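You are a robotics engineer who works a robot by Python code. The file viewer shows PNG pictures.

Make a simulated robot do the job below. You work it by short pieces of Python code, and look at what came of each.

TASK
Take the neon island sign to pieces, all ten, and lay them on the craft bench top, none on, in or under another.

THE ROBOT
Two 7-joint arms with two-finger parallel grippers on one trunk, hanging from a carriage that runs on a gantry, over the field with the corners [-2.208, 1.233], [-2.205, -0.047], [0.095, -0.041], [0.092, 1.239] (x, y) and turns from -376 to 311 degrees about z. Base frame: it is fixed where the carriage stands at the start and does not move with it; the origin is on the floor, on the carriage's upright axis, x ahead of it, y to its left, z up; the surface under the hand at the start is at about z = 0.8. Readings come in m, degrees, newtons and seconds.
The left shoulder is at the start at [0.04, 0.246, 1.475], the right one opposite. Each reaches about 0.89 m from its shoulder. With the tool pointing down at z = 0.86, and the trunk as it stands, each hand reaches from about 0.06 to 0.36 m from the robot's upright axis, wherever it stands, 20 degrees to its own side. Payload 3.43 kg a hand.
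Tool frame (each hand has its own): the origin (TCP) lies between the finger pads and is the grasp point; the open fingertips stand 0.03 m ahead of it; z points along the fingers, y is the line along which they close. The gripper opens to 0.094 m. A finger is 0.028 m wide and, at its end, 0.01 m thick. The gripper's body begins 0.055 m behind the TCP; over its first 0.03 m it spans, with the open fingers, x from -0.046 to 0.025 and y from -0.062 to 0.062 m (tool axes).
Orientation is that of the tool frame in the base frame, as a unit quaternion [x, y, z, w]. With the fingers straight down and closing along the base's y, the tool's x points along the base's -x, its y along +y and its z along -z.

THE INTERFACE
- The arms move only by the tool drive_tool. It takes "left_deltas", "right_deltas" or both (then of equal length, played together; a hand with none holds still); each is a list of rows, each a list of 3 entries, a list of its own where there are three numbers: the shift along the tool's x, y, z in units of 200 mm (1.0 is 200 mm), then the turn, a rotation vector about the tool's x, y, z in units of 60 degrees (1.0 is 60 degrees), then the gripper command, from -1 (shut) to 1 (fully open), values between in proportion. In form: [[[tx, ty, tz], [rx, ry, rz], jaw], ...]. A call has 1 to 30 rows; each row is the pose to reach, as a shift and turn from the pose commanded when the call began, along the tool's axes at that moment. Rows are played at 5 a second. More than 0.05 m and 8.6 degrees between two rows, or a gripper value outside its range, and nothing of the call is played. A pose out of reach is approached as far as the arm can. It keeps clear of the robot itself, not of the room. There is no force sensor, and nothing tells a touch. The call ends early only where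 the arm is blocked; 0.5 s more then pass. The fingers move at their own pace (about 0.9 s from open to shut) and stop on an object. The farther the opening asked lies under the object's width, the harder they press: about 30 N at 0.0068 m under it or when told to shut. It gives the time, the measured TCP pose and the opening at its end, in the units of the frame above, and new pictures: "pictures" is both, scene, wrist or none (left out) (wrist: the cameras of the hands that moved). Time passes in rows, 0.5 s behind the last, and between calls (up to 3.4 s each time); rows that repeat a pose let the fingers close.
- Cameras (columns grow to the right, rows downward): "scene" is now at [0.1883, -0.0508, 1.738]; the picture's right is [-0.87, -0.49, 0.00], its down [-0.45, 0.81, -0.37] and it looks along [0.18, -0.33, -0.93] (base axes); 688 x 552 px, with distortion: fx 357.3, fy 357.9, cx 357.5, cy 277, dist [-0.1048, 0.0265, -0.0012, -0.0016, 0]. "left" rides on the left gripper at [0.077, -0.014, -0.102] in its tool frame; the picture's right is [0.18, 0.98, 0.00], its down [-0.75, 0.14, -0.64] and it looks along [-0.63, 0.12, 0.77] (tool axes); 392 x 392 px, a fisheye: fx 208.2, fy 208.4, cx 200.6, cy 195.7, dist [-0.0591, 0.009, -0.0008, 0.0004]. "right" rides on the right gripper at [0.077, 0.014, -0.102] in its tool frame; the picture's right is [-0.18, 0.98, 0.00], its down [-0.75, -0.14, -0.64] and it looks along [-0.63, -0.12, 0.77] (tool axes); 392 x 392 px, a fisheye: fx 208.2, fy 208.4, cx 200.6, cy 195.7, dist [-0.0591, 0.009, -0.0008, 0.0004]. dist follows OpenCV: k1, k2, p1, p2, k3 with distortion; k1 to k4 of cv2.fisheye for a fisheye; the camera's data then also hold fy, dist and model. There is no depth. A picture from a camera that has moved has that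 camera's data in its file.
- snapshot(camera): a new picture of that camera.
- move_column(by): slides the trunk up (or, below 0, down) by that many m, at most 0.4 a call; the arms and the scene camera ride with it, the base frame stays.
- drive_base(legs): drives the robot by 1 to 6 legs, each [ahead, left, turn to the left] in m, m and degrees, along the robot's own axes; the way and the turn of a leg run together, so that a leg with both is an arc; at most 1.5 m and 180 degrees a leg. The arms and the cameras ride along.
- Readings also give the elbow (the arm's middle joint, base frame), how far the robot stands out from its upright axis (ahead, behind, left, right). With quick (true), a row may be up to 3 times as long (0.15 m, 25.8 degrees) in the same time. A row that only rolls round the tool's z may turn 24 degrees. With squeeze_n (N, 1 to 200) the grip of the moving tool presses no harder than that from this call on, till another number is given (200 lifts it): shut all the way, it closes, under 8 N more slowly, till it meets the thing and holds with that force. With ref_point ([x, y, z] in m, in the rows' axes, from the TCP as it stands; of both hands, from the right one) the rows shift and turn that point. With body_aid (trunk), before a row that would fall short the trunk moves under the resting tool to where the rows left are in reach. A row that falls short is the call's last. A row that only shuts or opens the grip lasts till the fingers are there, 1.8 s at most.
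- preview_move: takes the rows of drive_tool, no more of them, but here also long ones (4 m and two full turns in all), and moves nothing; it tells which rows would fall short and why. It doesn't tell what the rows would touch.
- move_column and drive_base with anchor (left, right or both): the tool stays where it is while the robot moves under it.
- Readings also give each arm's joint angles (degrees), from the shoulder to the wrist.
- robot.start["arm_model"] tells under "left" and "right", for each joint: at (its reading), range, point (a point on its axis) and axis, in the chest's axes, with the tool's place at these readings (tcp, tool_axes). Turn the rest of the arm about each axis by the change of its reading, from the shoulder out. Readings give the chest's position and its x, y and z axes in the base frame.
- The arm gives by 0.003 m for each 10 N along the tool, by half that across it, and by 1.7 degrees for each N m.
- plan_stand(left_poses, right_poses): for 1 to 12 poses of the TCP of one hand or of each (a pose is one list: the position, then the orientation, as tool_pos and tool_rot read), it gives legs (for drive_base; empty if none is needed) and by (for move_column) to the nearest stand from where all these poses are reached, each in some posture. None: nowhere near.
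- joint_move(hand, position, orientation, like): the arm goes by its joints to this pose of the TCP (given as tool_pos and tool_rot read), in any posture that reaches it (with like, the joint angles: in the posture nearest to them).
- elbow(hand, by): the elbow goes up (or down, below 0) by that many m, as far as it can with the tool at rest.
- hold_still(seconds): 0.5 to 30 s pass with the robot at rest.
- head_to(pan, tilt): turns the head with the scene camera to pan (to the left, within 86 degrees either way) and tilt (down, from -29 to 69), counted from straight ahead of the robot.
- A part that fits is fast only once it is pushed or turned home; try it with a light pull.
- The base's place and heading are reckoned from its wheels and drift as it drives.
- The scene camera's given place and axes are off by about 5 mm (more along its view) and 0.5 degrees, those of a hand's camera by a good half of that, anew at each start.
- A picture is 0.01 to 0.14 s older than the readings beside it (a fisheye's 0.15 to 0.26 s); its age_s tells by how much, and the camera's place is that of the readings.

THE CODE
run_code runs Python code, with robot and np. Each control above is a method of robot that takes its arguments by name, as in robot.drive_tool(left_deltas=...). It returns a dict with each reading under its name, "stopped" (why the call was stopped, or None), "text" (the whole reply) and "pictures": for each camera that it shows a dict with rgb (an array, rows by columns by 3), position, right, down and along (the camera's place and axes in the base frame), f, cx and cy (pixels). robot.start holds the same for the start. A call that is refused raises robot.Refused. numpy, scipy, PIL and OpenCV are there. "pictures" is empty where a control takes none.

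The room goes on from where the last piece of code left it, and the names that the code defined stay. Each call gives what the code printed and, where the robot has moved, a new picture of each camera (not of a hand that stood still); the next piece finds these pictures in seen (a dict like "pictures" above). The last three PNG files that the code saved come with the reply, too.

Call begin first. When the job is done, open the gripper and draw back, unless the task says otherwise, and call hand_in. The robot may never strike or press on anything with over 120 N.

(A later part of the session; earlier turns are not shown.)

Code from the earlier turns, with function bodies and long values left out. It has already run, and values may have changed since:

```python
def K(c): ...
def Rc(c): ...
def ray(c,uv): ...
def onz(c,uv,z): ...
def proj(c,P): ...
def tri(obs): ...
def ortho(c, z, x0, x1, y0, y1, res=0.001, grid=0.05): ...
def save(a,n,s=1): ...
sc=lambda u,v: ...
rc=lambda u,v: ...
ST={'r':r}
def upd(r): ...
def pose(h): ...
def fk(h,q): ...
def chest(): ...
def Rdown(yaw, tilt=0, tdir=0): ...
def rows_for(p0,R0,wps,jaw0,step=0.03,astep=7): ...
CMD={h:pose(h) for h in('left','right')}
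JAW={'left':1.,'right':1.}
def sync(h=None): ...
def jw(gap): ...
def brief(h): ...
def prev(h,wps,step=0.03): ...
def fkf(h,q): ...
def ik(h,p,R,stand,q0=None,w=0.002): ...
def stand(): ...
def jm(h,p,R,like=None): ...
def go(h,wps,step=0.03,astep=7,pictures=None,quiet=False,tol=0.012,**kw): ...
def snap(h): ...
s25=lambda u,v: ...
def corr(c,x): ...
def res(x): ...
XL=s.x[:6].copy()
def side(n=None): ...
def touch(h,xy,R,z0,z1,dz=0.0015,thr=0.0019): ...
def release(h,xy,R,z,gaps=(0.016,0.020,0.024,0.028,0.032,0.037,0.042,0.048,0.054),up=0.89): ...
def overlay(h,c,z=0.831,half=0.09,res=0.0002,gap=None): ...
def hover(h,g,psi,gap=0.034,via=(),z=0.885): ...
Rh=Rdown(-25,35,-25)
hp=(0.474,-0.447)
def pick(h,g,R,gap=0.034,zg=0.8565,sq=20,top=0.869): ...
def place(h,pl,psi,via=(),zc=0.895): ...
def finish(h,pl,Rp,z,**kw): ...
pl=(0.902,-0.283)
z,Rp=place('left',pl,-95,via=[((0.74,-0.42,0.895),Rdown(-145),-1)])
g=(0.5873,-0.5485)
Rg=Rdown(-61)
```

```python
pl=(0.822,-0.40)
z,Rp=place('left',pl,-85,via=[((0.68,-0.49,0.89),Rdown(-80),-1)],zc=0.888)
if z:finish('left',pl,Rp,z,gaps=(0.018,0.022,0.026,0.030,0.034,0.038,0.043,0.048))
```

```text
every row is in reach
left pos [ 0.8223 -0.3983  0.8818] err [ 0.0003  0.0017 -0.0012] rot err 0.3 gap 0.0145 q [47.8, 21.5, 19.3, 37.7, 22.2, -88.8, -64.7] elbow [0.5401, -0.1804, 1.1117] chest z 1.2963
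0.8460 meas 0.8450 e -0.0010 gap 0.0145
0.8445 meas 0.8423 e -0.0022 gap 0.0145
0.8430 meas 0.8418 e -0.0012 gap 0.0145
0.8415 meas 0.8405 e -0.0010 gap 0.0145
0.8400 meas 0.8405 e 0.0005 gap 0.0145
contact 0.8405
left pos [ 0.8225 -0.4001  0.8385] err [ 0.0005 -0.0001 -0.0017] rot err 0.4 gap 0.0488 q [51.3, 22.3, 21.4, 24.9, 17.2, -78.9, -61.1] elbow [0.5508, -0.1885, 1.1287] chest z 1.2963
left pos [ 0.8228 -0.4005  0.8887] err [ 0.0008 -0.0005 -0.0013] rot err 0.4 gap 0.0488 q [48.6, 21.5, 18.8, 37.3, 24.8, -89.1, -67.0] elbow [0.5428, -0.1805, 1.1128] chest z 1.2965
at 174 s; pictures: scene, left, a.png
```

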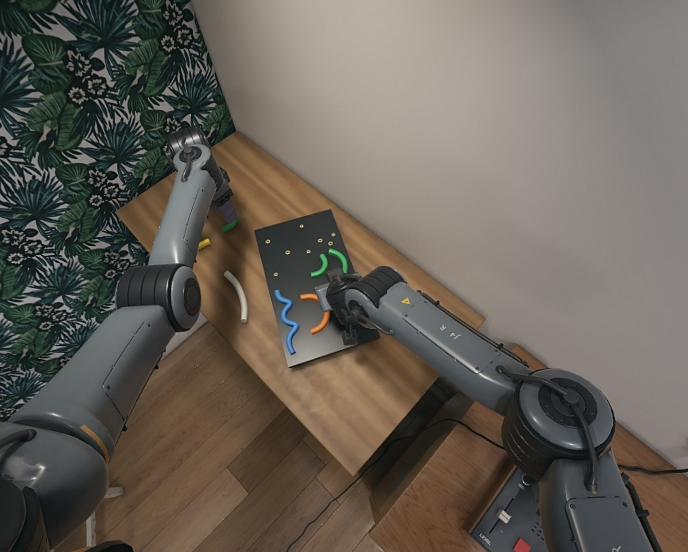

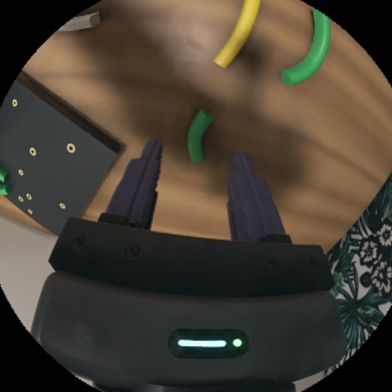

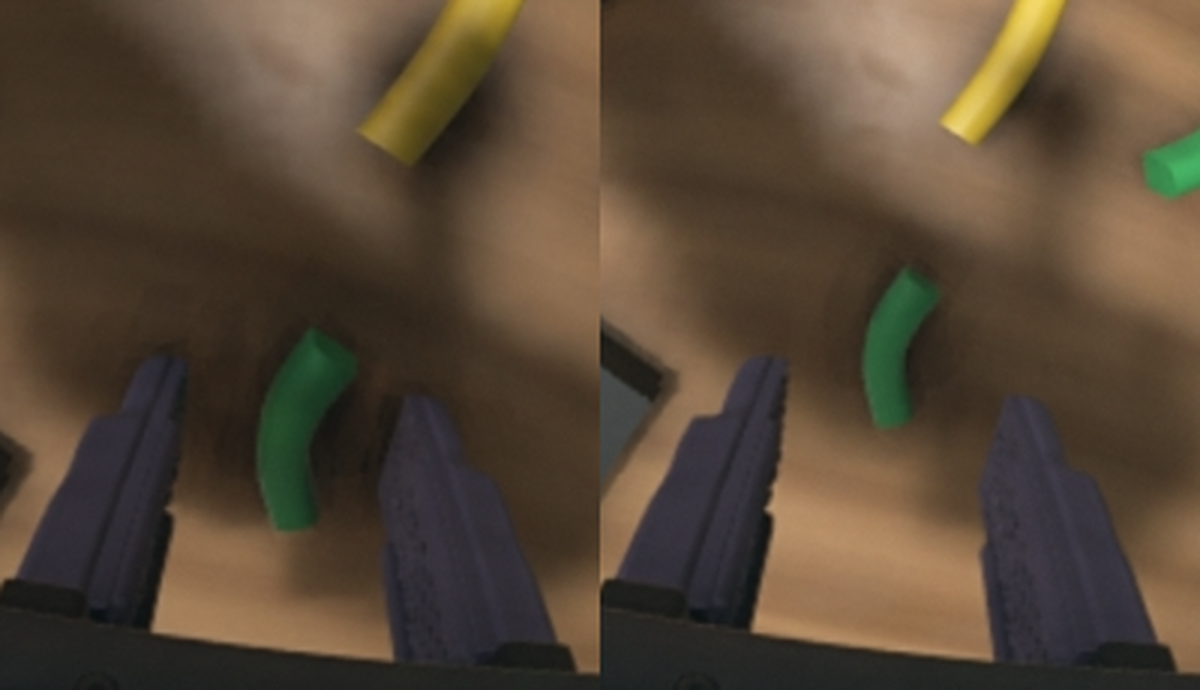

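```python
go('right',[((*hp,0.865),Rh,-1,0.005),((*hp,0.89),Rh,-1,0.012)])
hp=(0.394,-0.392)
go('right',[((*hp,0.89),Rh,-1,0.02),((*hp,0.875),Rh,-1,0.01)])
go('left',[((0.68,-0.44,0.895),Rdown(-80),jw(0.034))])
r=upd(robot.move_column(by=0.05,anchor='both'));sync();brief('left');brief('right')
c=snap('right');save(overlay('right',c,z=0.826),'c.png',0.7)
```

```text
right pos [ 0.472  -0.4474  0.889 ] err [-0.002  -0.0004 -0.001 ] rot err 0.3 gap 0.0 q [70.9, -10.7, -100.2, 61.1, -40.1, -25.5, 103.5] elbow [0.0554, -0.4083, 1.1831] chest z 1.2965
right pos [ 0.3958 -0.3925  0.8747] err [ 0.0018 -0.0005 -0.0003] rot err 0.2 gap 0.0 q [69.7, 1.3, -103.3, 86.3, -40.4, -37.5, 111.4] elbow [-0.0092, -0.4397, 1.1716] chest z 1.2953
left pos [ 0.6811 -0.439   0.8936] err [ 0.0011  0.001  -0.0014] rot err 0.5 gap 0.034 q [33.9, 12.9, 4.1, 66.3, 38.2, -104.4, -57.2] elbow [0.4755, -0.1586, 1.0406] chest z 1.2953
left pos [ 0.6814 -0.4385  0.8927] err [0. 0. 0.] rot err 0.0 gap 0.034 q [34.6, 9.4, 8.6, 58.3, 39.7, -95.0, -61.2] elbow [0.4581, -0.1742, 1.0878] chest z 1.3451
right pos [ 0.3956 -0.3922  0.8743] err [0. 0. 0.] rot err 0.0 gap 0.0 q [66.5, -0.4, -108.9, 80.1, -31.8, -35.7, 106.9] elbow [-0.0055, -0.427, 1.2001] chest z 1.3451
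at 181 s; pictures: scene, right, left, c.png
```

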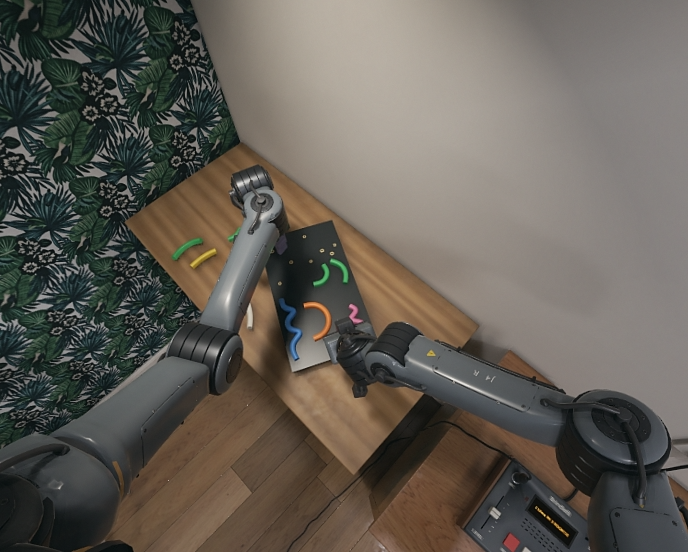

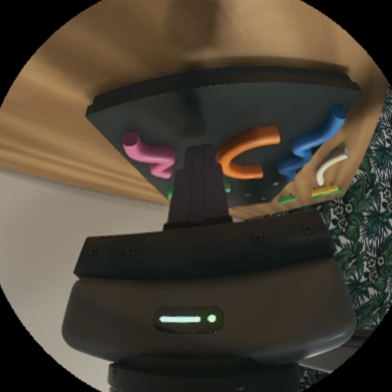

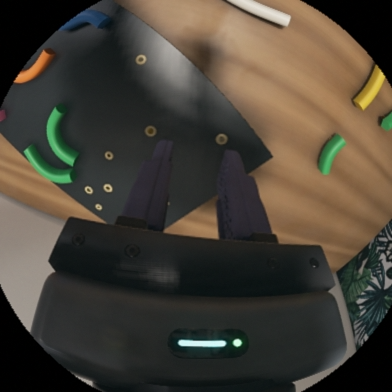

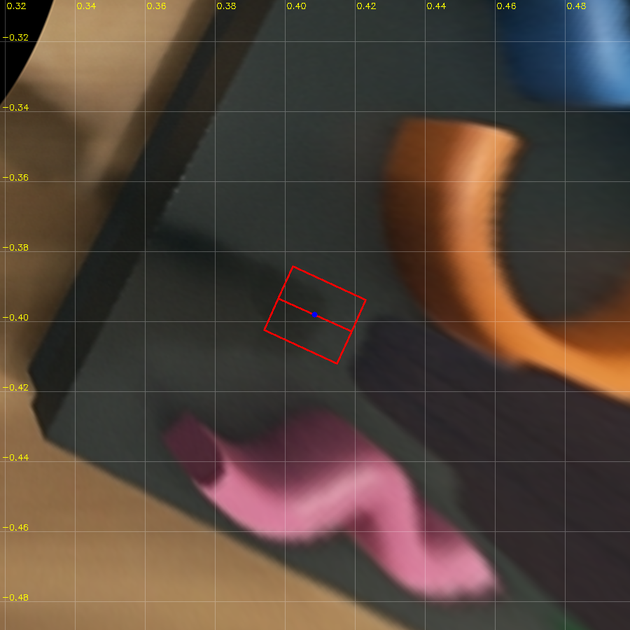

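```python
hp=(0.393,-0.391)
go('right',[((*hp,0.863),Rh,-1,0.004)])
zh=touch('right',hp,Rh,0.861,0.849,thr=0.002);print(zh)
c=hover('left',(0.540,-0.473),-68,z=0.88)
brief('right')
```

```text
right pos [ 0.3924 -0.3911  0.8628] err [-0.0006 -0.0001 -0.0002] rot err 0.2 gap 0.0 q [65.4, -0.5, -109.7, 79.1, -30.2, -36.0, 106.1] elbow [-0.0035, -0.4216, 1.195] chest z 1.3451
0.8610 meas 0.8618 e 0.0008 gap 0.0000
0.8595 meas 0.8595 e 0.0000 gap 0.0000
0.8580 meas 0.8574 e -0.0006 gap 0.0000
0.8565 meas 0.8568 e 0.0003 gap 0.0000
0.8550 meas 0.8565 e 0.0015 gap 0.0000
0.8535 meas 0.8565 e 0.0030 gap 0.0000
0.8565
every row is in reach
left pos [ 0.5408 -0.473   0.8787] err [ 0.0008  0.     -0.0013] rot err 0.3 gap 0.034 q [28.7, 2.9, -8.8, 67.0, 52.1, -98.4, -42.4] elbow [0.4065, -0.1618, 1.0647] chest z 1.3451
right pos [ 0.3924 -0.3914  0.8565] err [-0.0006 -0.0004  0.003 ] rot err 0.4 gap 0.0 q [64.7, -0.6, -110.1, 78.3, -29.1, -35.8, 105.3] elbow [-0.0027, -0.4202, 1.1921] chest z 1.3451
at 187 s; pictures: scene, right, left, b.png
```

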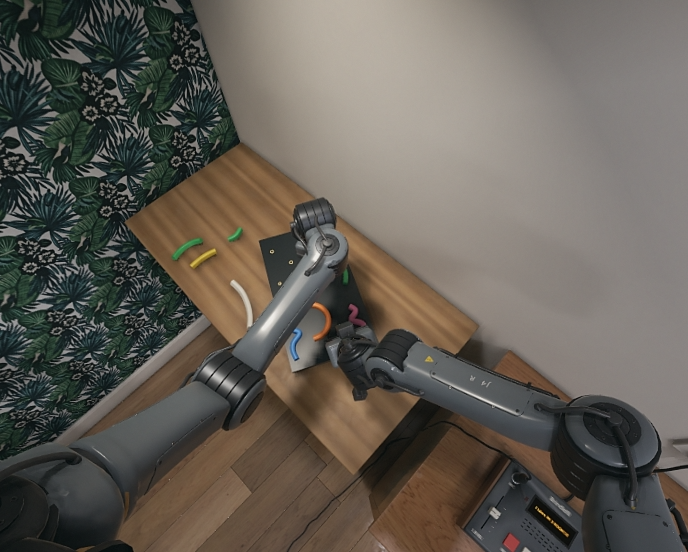

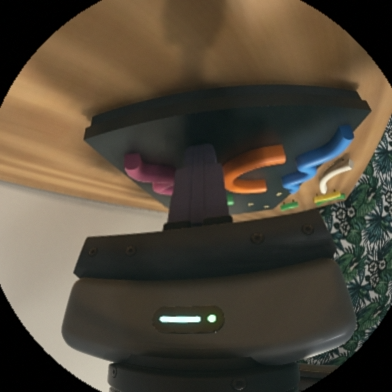

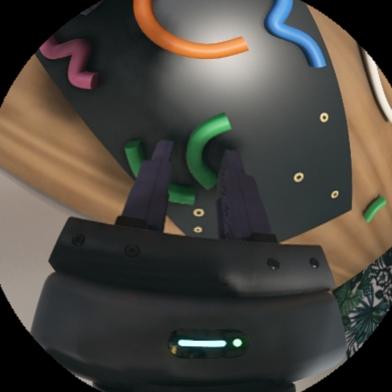

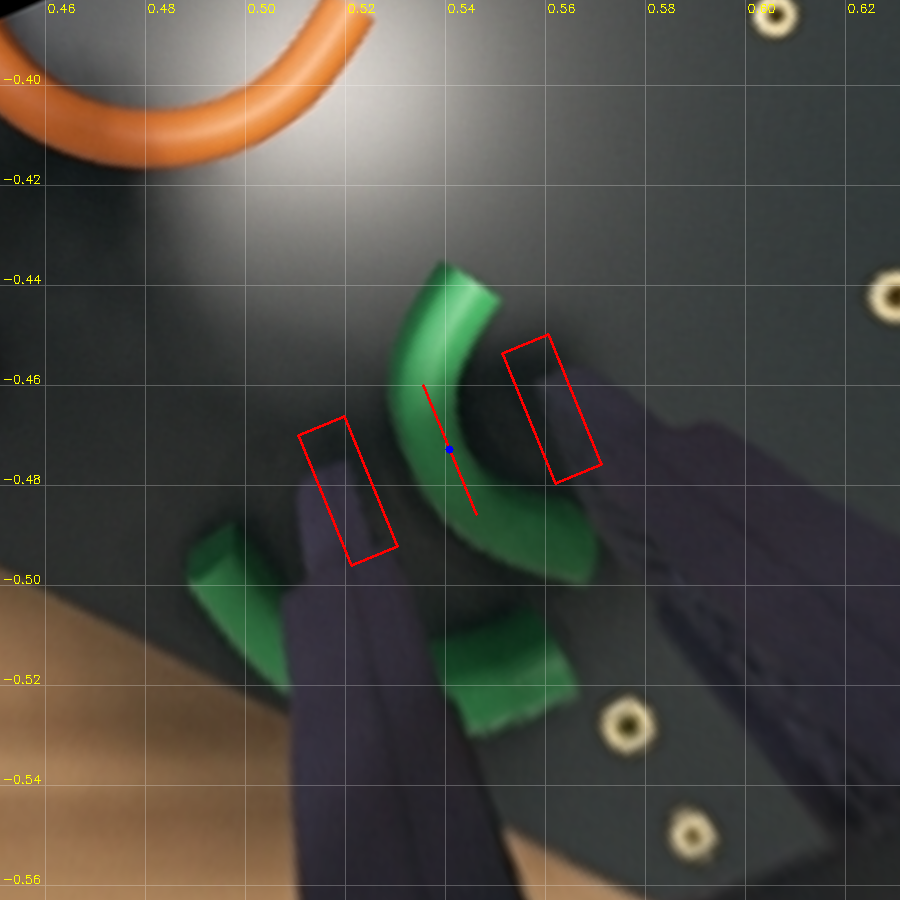

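```python
g=(0.5397,-0.4728);Rg=Rdown(-68)
zm=pick('left',g,Rg,gap=0.036);brief('right')
```

```text
left pos [ 0.541  -0.4731  0.8578] err [ 0.0013 -0.0003  0.0013] rot err 0.4 gap 0.0163 q [29.3, 0.3, -5.1, 62.5, 52.4, -93.0, -44.9] elbow [0.3929, -0.1698, 1.0654] chest z 1.3467
  z cmd 0.8605 err [ 0.0016 -0.0002 -0.0016] 0.0163
  z cmd 0.8645 err [-0.0002 -0.002   0.0009] 0.0163
  z cmd 0.8690 err [ 0.0008 -0.0012 -0.0008] 0.0163
right pos [ 0.3925 -0.3914  0.8565] err [-0.0005 -0.0004  0.003 ] rot err 0.3 gap 0.0 q [64.6, -0.7, -110.2, 78.2, -29.0, -35.8, 105.2] elbow [-0.0027, -0.4222, 1.1928] chest z 1.3467
at 194 s; pictures: scene, left, a.png
```

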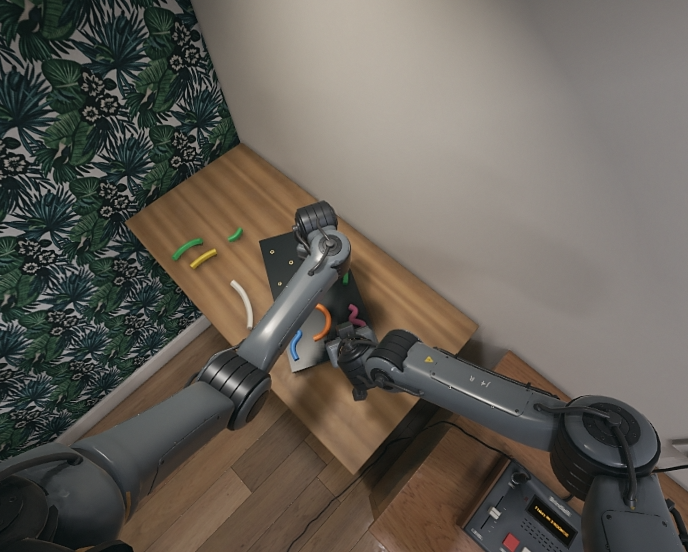

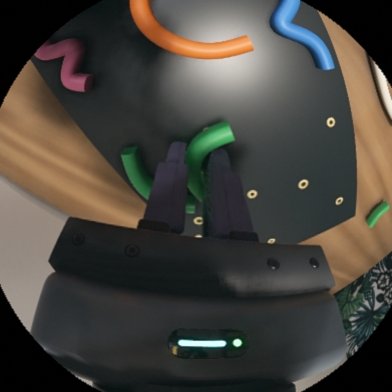

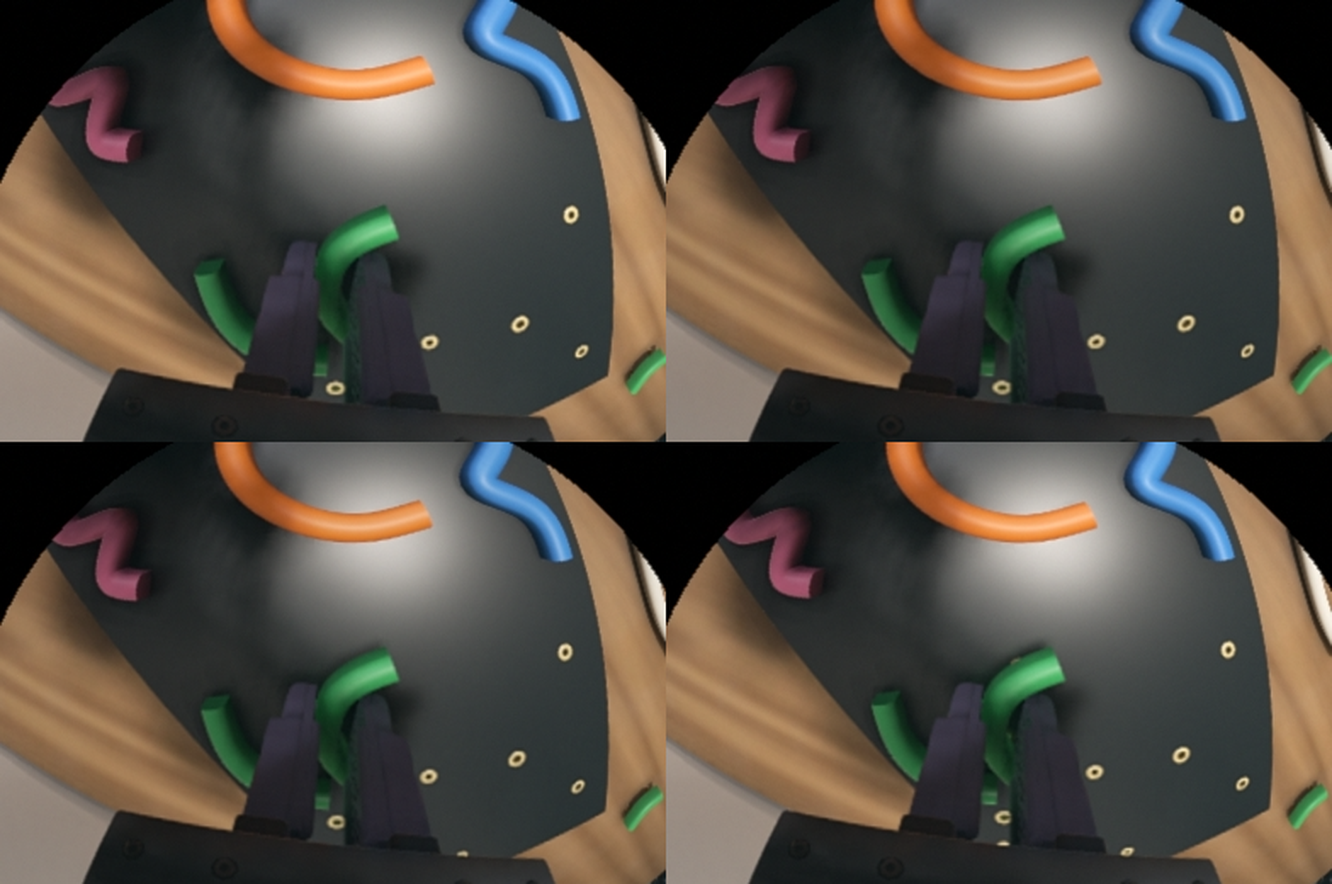

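```python
pl=(0.764,-0.268)
z,Rp=place('left',pl,-95,via=[((0.66,-0.39,0.89),Rdown(-95),-1)],zc=0.886)
if z:finish('left',pl,Rp,z,gaps=(0.020,0.024,0.028,0.032,0.036,0.041,0.046))
```

```text
every row is in reach
left pos [ 0.763  -0.2689  0.8836] err [-0.001  -0.0009  0.0026] rot err 0.5 gap 0.0163 q [17.2, 15.4, 27.3, 76.6, 29.1, -100.0, -83.0] elbow [0.4721, -0.0685, 1.0486] chest z 1.3467
0.8460 meas 0.8481 e 0.0021 gap 0.0163
0.8445 meas 0.8470 e 0.0025 gap 0.0163
0.8430 meas 0.8453 e 0.0023 gap 0.0163
0.8415 meas 0.8439 e 0.0024 gap 0.0163
0.8400 meas 0.8408 e 0.0008 gap 0.0163
0.8385 meas 0.8407 e 0.0022 gap 0.0159
0.8370 meas 0.8407 e 0.0037 gap 0.0159
0.8355 meas 0.8407 e 0.0052 gap 0.0159
contact 0.8407
left pos [ 0.7636 -0.2689  0.8422] err [-0.0004 -0.0009  0.0018] rot err 0.3 gap 0.0466 q [19.1, 13.4, 29.2, 69.5, 32.8, -92.9, -88.2] elbow [0.4631, -0.0823, 1.046] chest z 1.3467
left pos [ 0.7636 -0.2673  0.8933] err [-0.0004  0.0007  0.0033] rot err 0.5 gap 0.0466 q [17.2, 16.4, 25.5, 77.2, 33.5, -101.6, -86.0] elbow [0.475, -0.067, 1.0477] chest z 1.3467
at 210 s; pictures: scene, left, a.png
```

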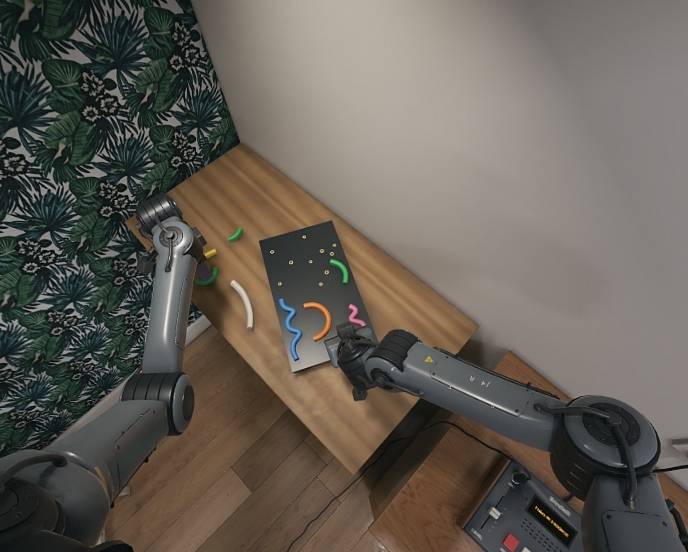

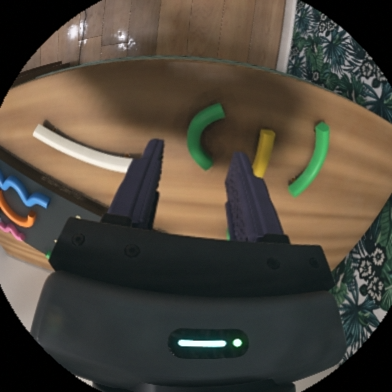

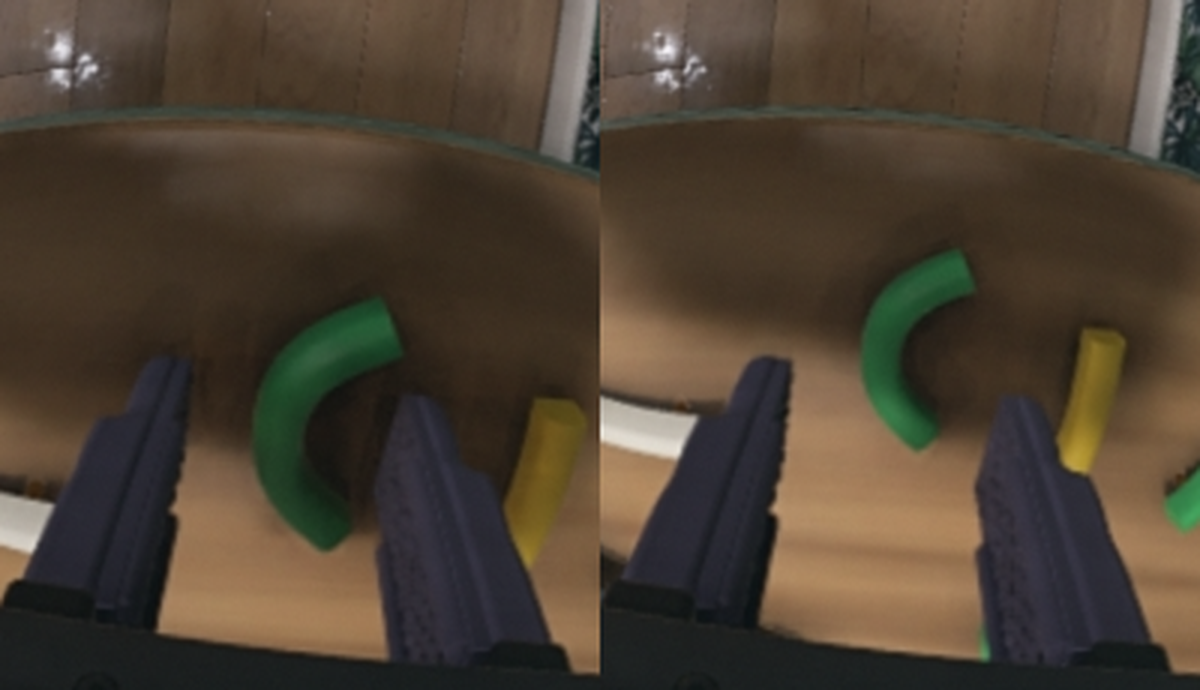

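```python
CMD['left']=(CMD['left'][0]+np.array([-0.0004,-0.0003,0.002]),CMD['left'][1])
def touch(h,xy,R,z0,z1,dz=0.0015,thr=0.0019):
    ms=[]
    for z in np.arange(z0,z1-1e-6,-dz):
        go(h,[((*xy,z),R,JAW[h])]*2,quiet=True)
        p,_=pose(h);ms.append(p[2]);print('%.4f meas %.4f e %.4f gap %.4f'%(z,p[2],p[2]-z,ST['r'][h+'_finger_gap']))
        if len(ms)>2 and ms[-3]-ms[-1]<0.0009 and p[2]-z>0.0005:return p[2]
    return None
c=hover('left',(0.526,-0.521),-194,z=0.88,via=[((0.66,-0.42,0.895),Rdown(-150),jw(0.034))])
brief('right')
```

```text
every row is in reach
left pos [ 0.5263 -0.5223  0.8781] err [ 0.0003 -0.0013 -0.0019] rot err 0.5 gap 0.0343 q [32.0, 0.8, 1.0, 61.7, -6.1, -93.8, -118.3] elbow [0.4031, -0.1797, 1.0761] chest z 1.3467
right pos [ 0.3925 -0.3914  0.8565] err [-0.0005 -0.0004  0.003 ] rot err 0.3 gap 0.0 q [64.6, -0.7, -110.2, 78.2, -29.0, -35.8, 105.2] elbow [-0.0045, -0.4228, 1.1899] chest z 1.3467
at 215 s; pictures: scene, left, b.png
```

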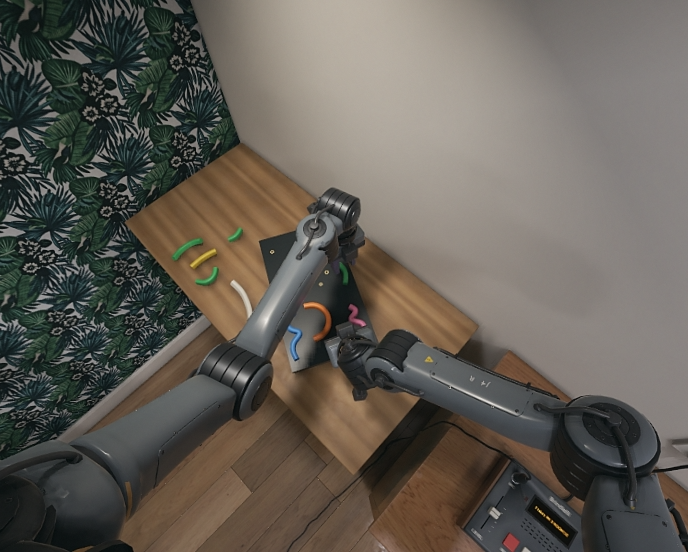

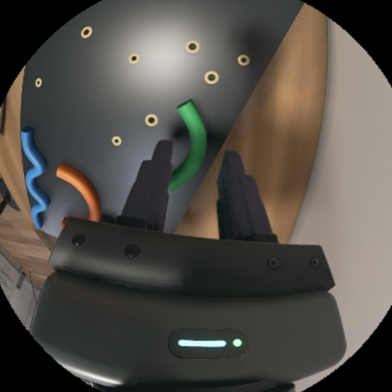

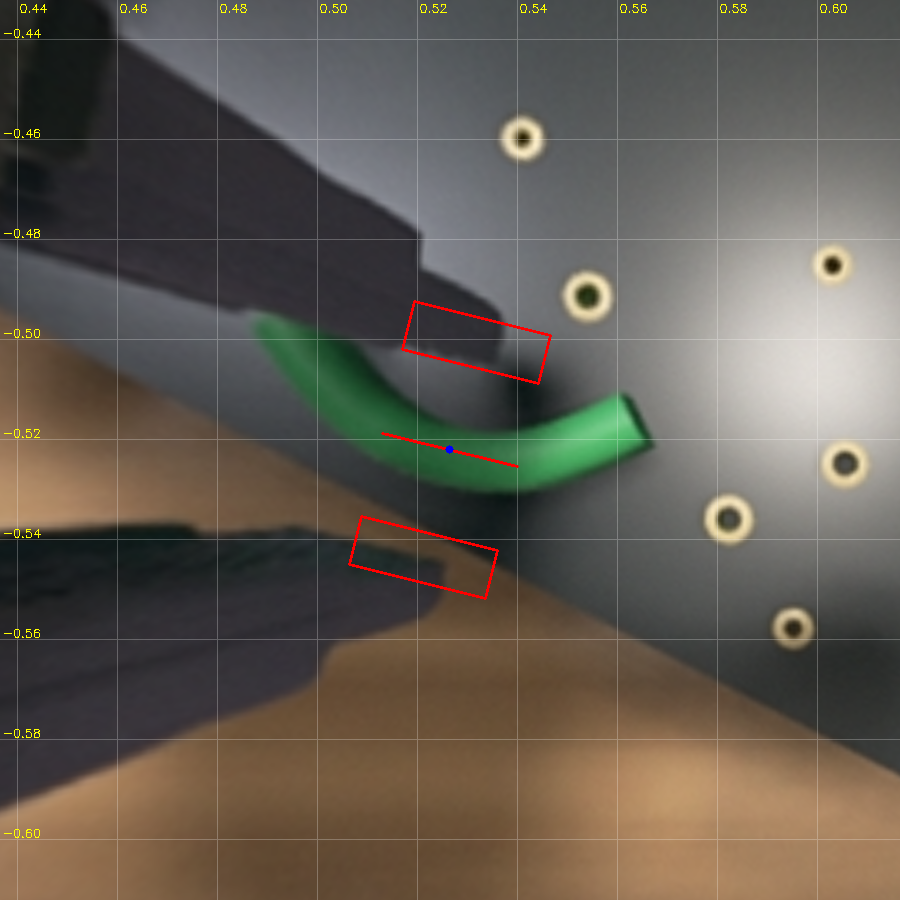

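```python
def pick(h,g,R,gap=0.034,zg=0.857,sq=20,top=0.870):
    g=np.array(g,float)
    go(h,[((*g,0.868),R,jw(gap),0.01)],quiet=True);e1=pose(h)[0]-CMD[h][0]
    go(h,[((*g,0.862),R,jw(gap),0.004)],quiet=True);e2=pose(h)[0]-CMD[h][0]
    e=(e1+e2)/2;print('offset',e1,e2)
    CMD[h]=(CMD[h][0]+e,CMD[h][1])
    go(h,[((*g,zg),R,jw(gap),0.003)])
    go(h,[((*g,zg),R,-1)]*7,squeeze_n=sq)
    zm=pose(h)[0][2];sv=[snap(h)['rgb']]
    for z in(zg+0.004,zg+0.008,top):
        go(h,[((*g,z),R,-1,0.002)],quiet=True);print('  z cmd %.4f err'%z,pose(h)[0]-CMD[h][0],ST['r'][h+'_finger_gap'])
        sv.append(robot.snapshot(camera=h)['pictures'][h]['rgb'])
    sv=[s_[:260] for s_ in sv]
    save(np.vstack([np.hstack(sv[:2]),np.hstack(sv[2:])]),'a.png',1.7)
    return zm
g=(0.5262,-0.5218);Rg=Rdown(-194.5)
zm=pick('left',g,Rg);brief('right')
```

```text
offset [ 0.0016 -0.0003 -0.0006] [ 0.0004  0.0002 -0.0021]
left pos [ 0.5253 -0.5217  0.8561] err [-0.0009  0.0001 -0.0009] rot err 0.6 gap 0.0343 q [32.6, 1.0, 1.0, 57.3, -6.5, -90.4, -118.3] elbow [0.4072, -0.1824, 1.0777] chest z 1.3467
left pos [ 0.5268 -0.522   0.8566] err [ 0.0006 -0.0002 -0.0004] rot err 0.4 gap 0.0138 q [32.4, 1.0, 1.1, 57.7, -6.6, -90.3, -118.3] elbow [0.4057, -0.182, 1.0773] chest z 1.3467
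  z cmd 0.8610 err [-0.0003 -0.0006 -0.0016] 0.014
  z cmd 0.8650 err [-0.0009 -0.001  -0.0008] 0.014
  z cmd 0.8700 err [-0.0006  0.     -0.0004] 0.014
right pos [ 0.3925 -0.3914  0.8565] err [-0.0005 -0.0004  0.003 ] rot err 0.3 gap 0.0 q [64.6, -0.7, -110.2, 78.1, -29.0, -35.8, 105.2] elbow [-0.0022, -0.4199, 1.1938] chest z 1.3467
at 222 s; pictures: scene, left, a.png
```

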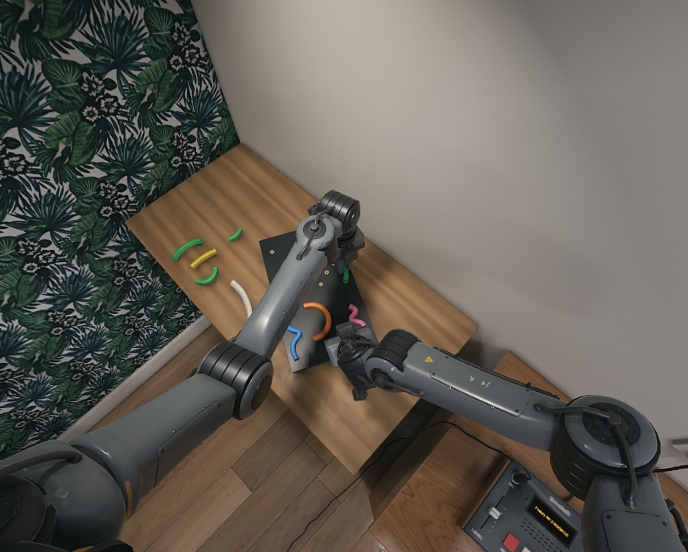

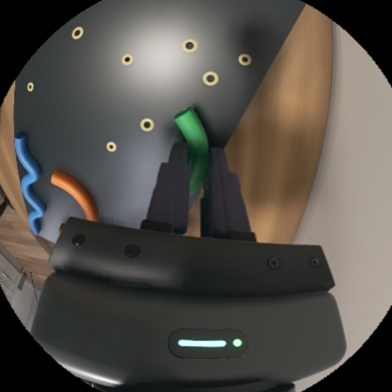

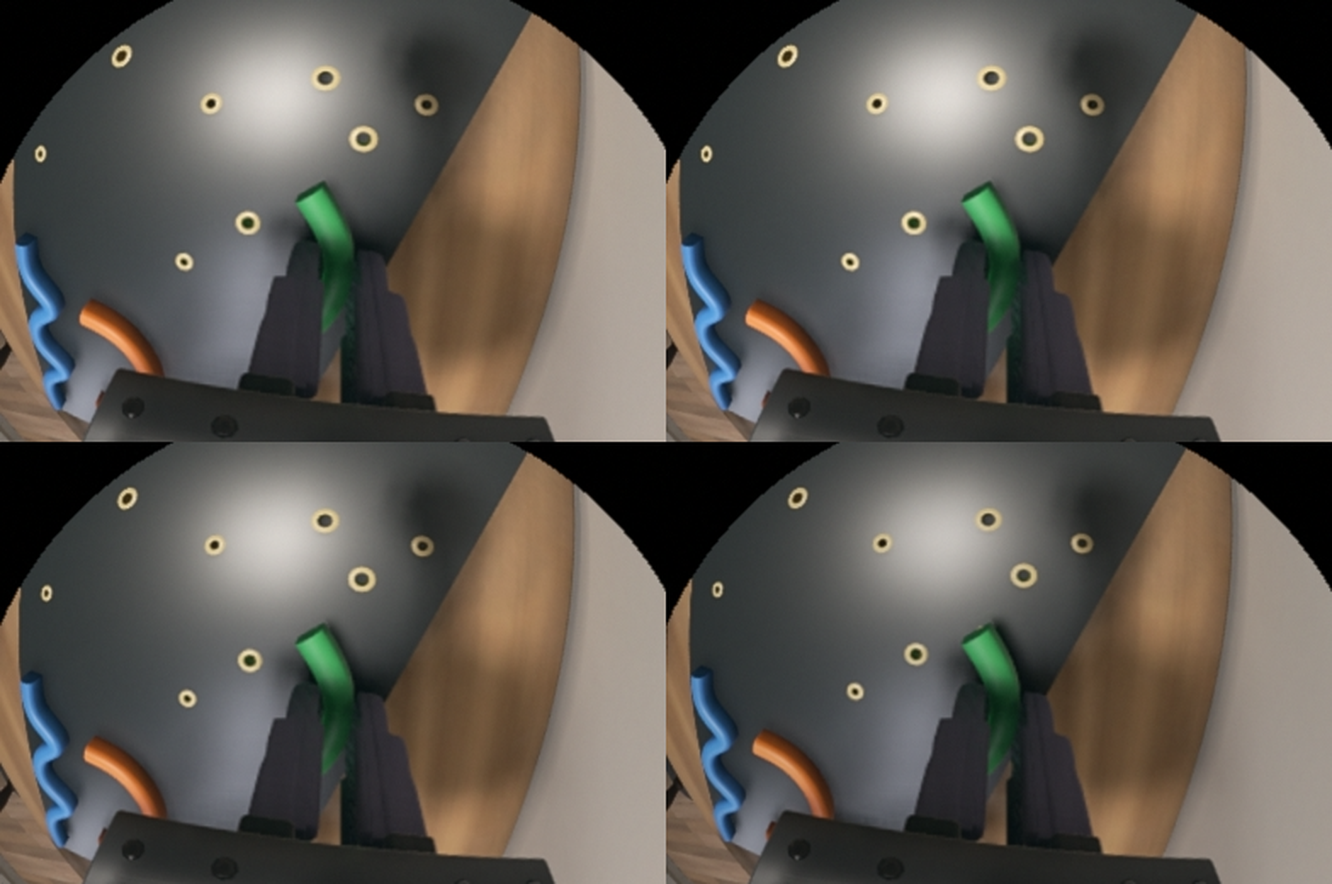

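```python
go('right',[((*hp,0.865),Rh,-1,0.005),((*hp,0.895),Rh,-1,0.012),((0.25,-0.33,0.91),Rh,-1,0.025)])
pl=(0.385,-0.56)
z,Rp=place('left',pl,-190,zc=0.89)
print(ST['r']['stands out'])
if z:finish('left',pl,Rp,z,gaps=(0.018,0.022,0.026,0.030,0.034,0.038,0.043,0.048))
```

```text
right pos [ 0.2492 -0.3313  0.9092] err [-0.0008 -0.0013 -0.0008] rot err 0.3 gap 0.0 q [68.4, 19.8, -113.4, 115.5, -31.6, -52.7, 111.9] elbow [-0.1146, -0.4616, 1.2142] chest z 1.3477
every row is in reach
left pos [ 0.3855 -0.5623  0.8828] err [ 0.0005 -0.0023 -0.0022] rot err 0.2 gap 0.014 q [33.2, -7.6, -11.2, 59.4, -2.1, -93.2, -103.4] elbow [0.3496, -0.2007, 1.0829] chest z 1.3478
0.8460 meas 0.8458 e -0.0002 gap 0.0140
0.8445 meas 0.8435 e -0.0010 gap 0.0140
0.8430 meas 0.8420 e -0.0010 gap 0.0140
0.8415 meas 0.8418 e 0.0003 gap 0.0140
0.8400 meas 0.8417 e 0.0017 gap 0.0140
contact 0.8417
[0.654, 0.094, 0.311, 0.404]
left pos [ 0.3827 -0.5603  0.8399] err [-0.0023 -0.0003 -0.0015] rot err 0.1 gap 0.0479 q [33.8, -7.5, -11.6, 51.6, -2.6, -86.1, -102.6] elbow [0.3533, -0.2066, 1.0873] chest z 1.3477
left pos [ 0.3843 -0.5623  0.8897] err [-0.0007 -0.0023 -0.0003] rot err 0.1 gap 0.0479 q [33.2, -7.5, -11.1, 60.3, -3.6, -94.2, -102.0] elbow [0.3496, -0.2018, 1.0817] chest z 1.3477
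at 240 s; pictures: scene, right, left, a.png
```

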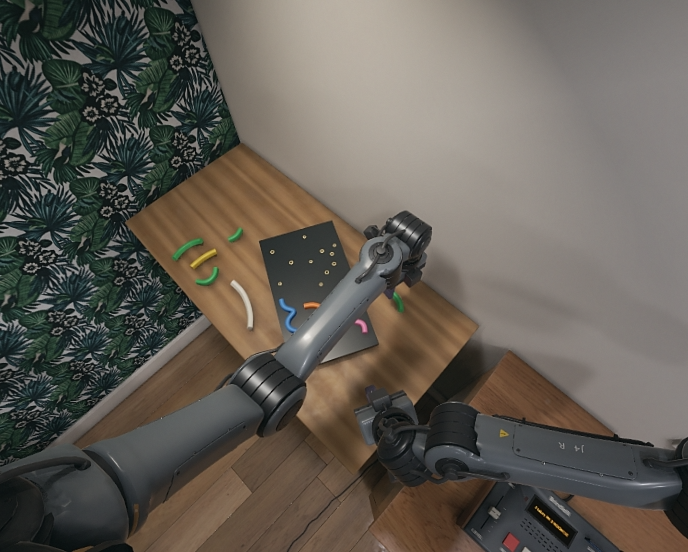

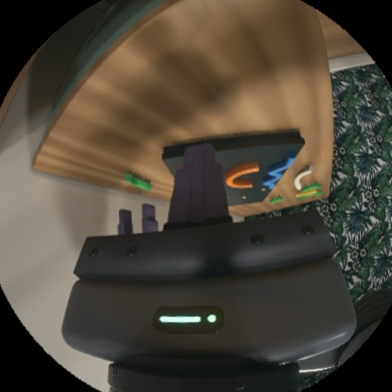

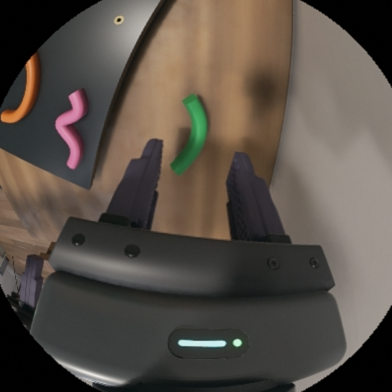

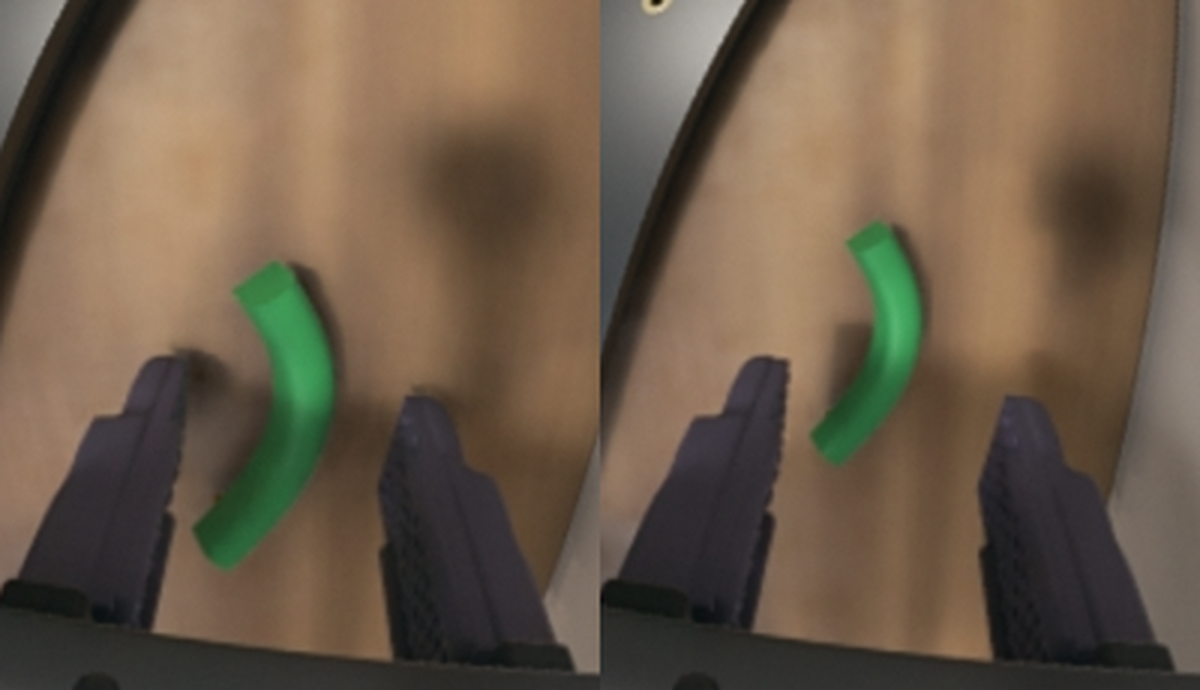

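```python
go('left',[((0.385,-0.43,0.915),Rdown(-200),jw(0.094))])
cA=snap('left');save(ortho(corr(cA,XL),0.831,0.34,0.60,-0.50,-0.26,0.00025,0.02),'a.png')
w=[((0.455,-0.32,0.90),Rdown(-200),jw(0.094))];print(prev('left',w)['text'])
go('left',w)
cB=snap('left');save(ortho(corr(cB,XL),0.831,0.38,0.64,-0.46,-0.24,0.00025,0.02),'b.png')
```

```text
left pos [ 0.3836 -0.43    0.9161] err [-0.0014  0.      0.0011] rot err 0.4 gap 0.094 q [10.3, -3.5, -10.2, 97.8, -6.0, -108.8, -112.5] elbow [0.3361, -0.0845, 1.0216] chest z 1.3479
every row is in reach
left pos [ 0.4525 -0.3195  0.9012] err [-0.0025  0.0005  0.0012] rot err 0.3 gap 0.094 q [-4.8, -2.8, 4.1, 113.2, -8.8, -108.5, -124.8] elbow [0.3202, 0.0039, 1.0089] chest z 1.3479
at 244 s; pictures: scene, left, a.png, b.png
```

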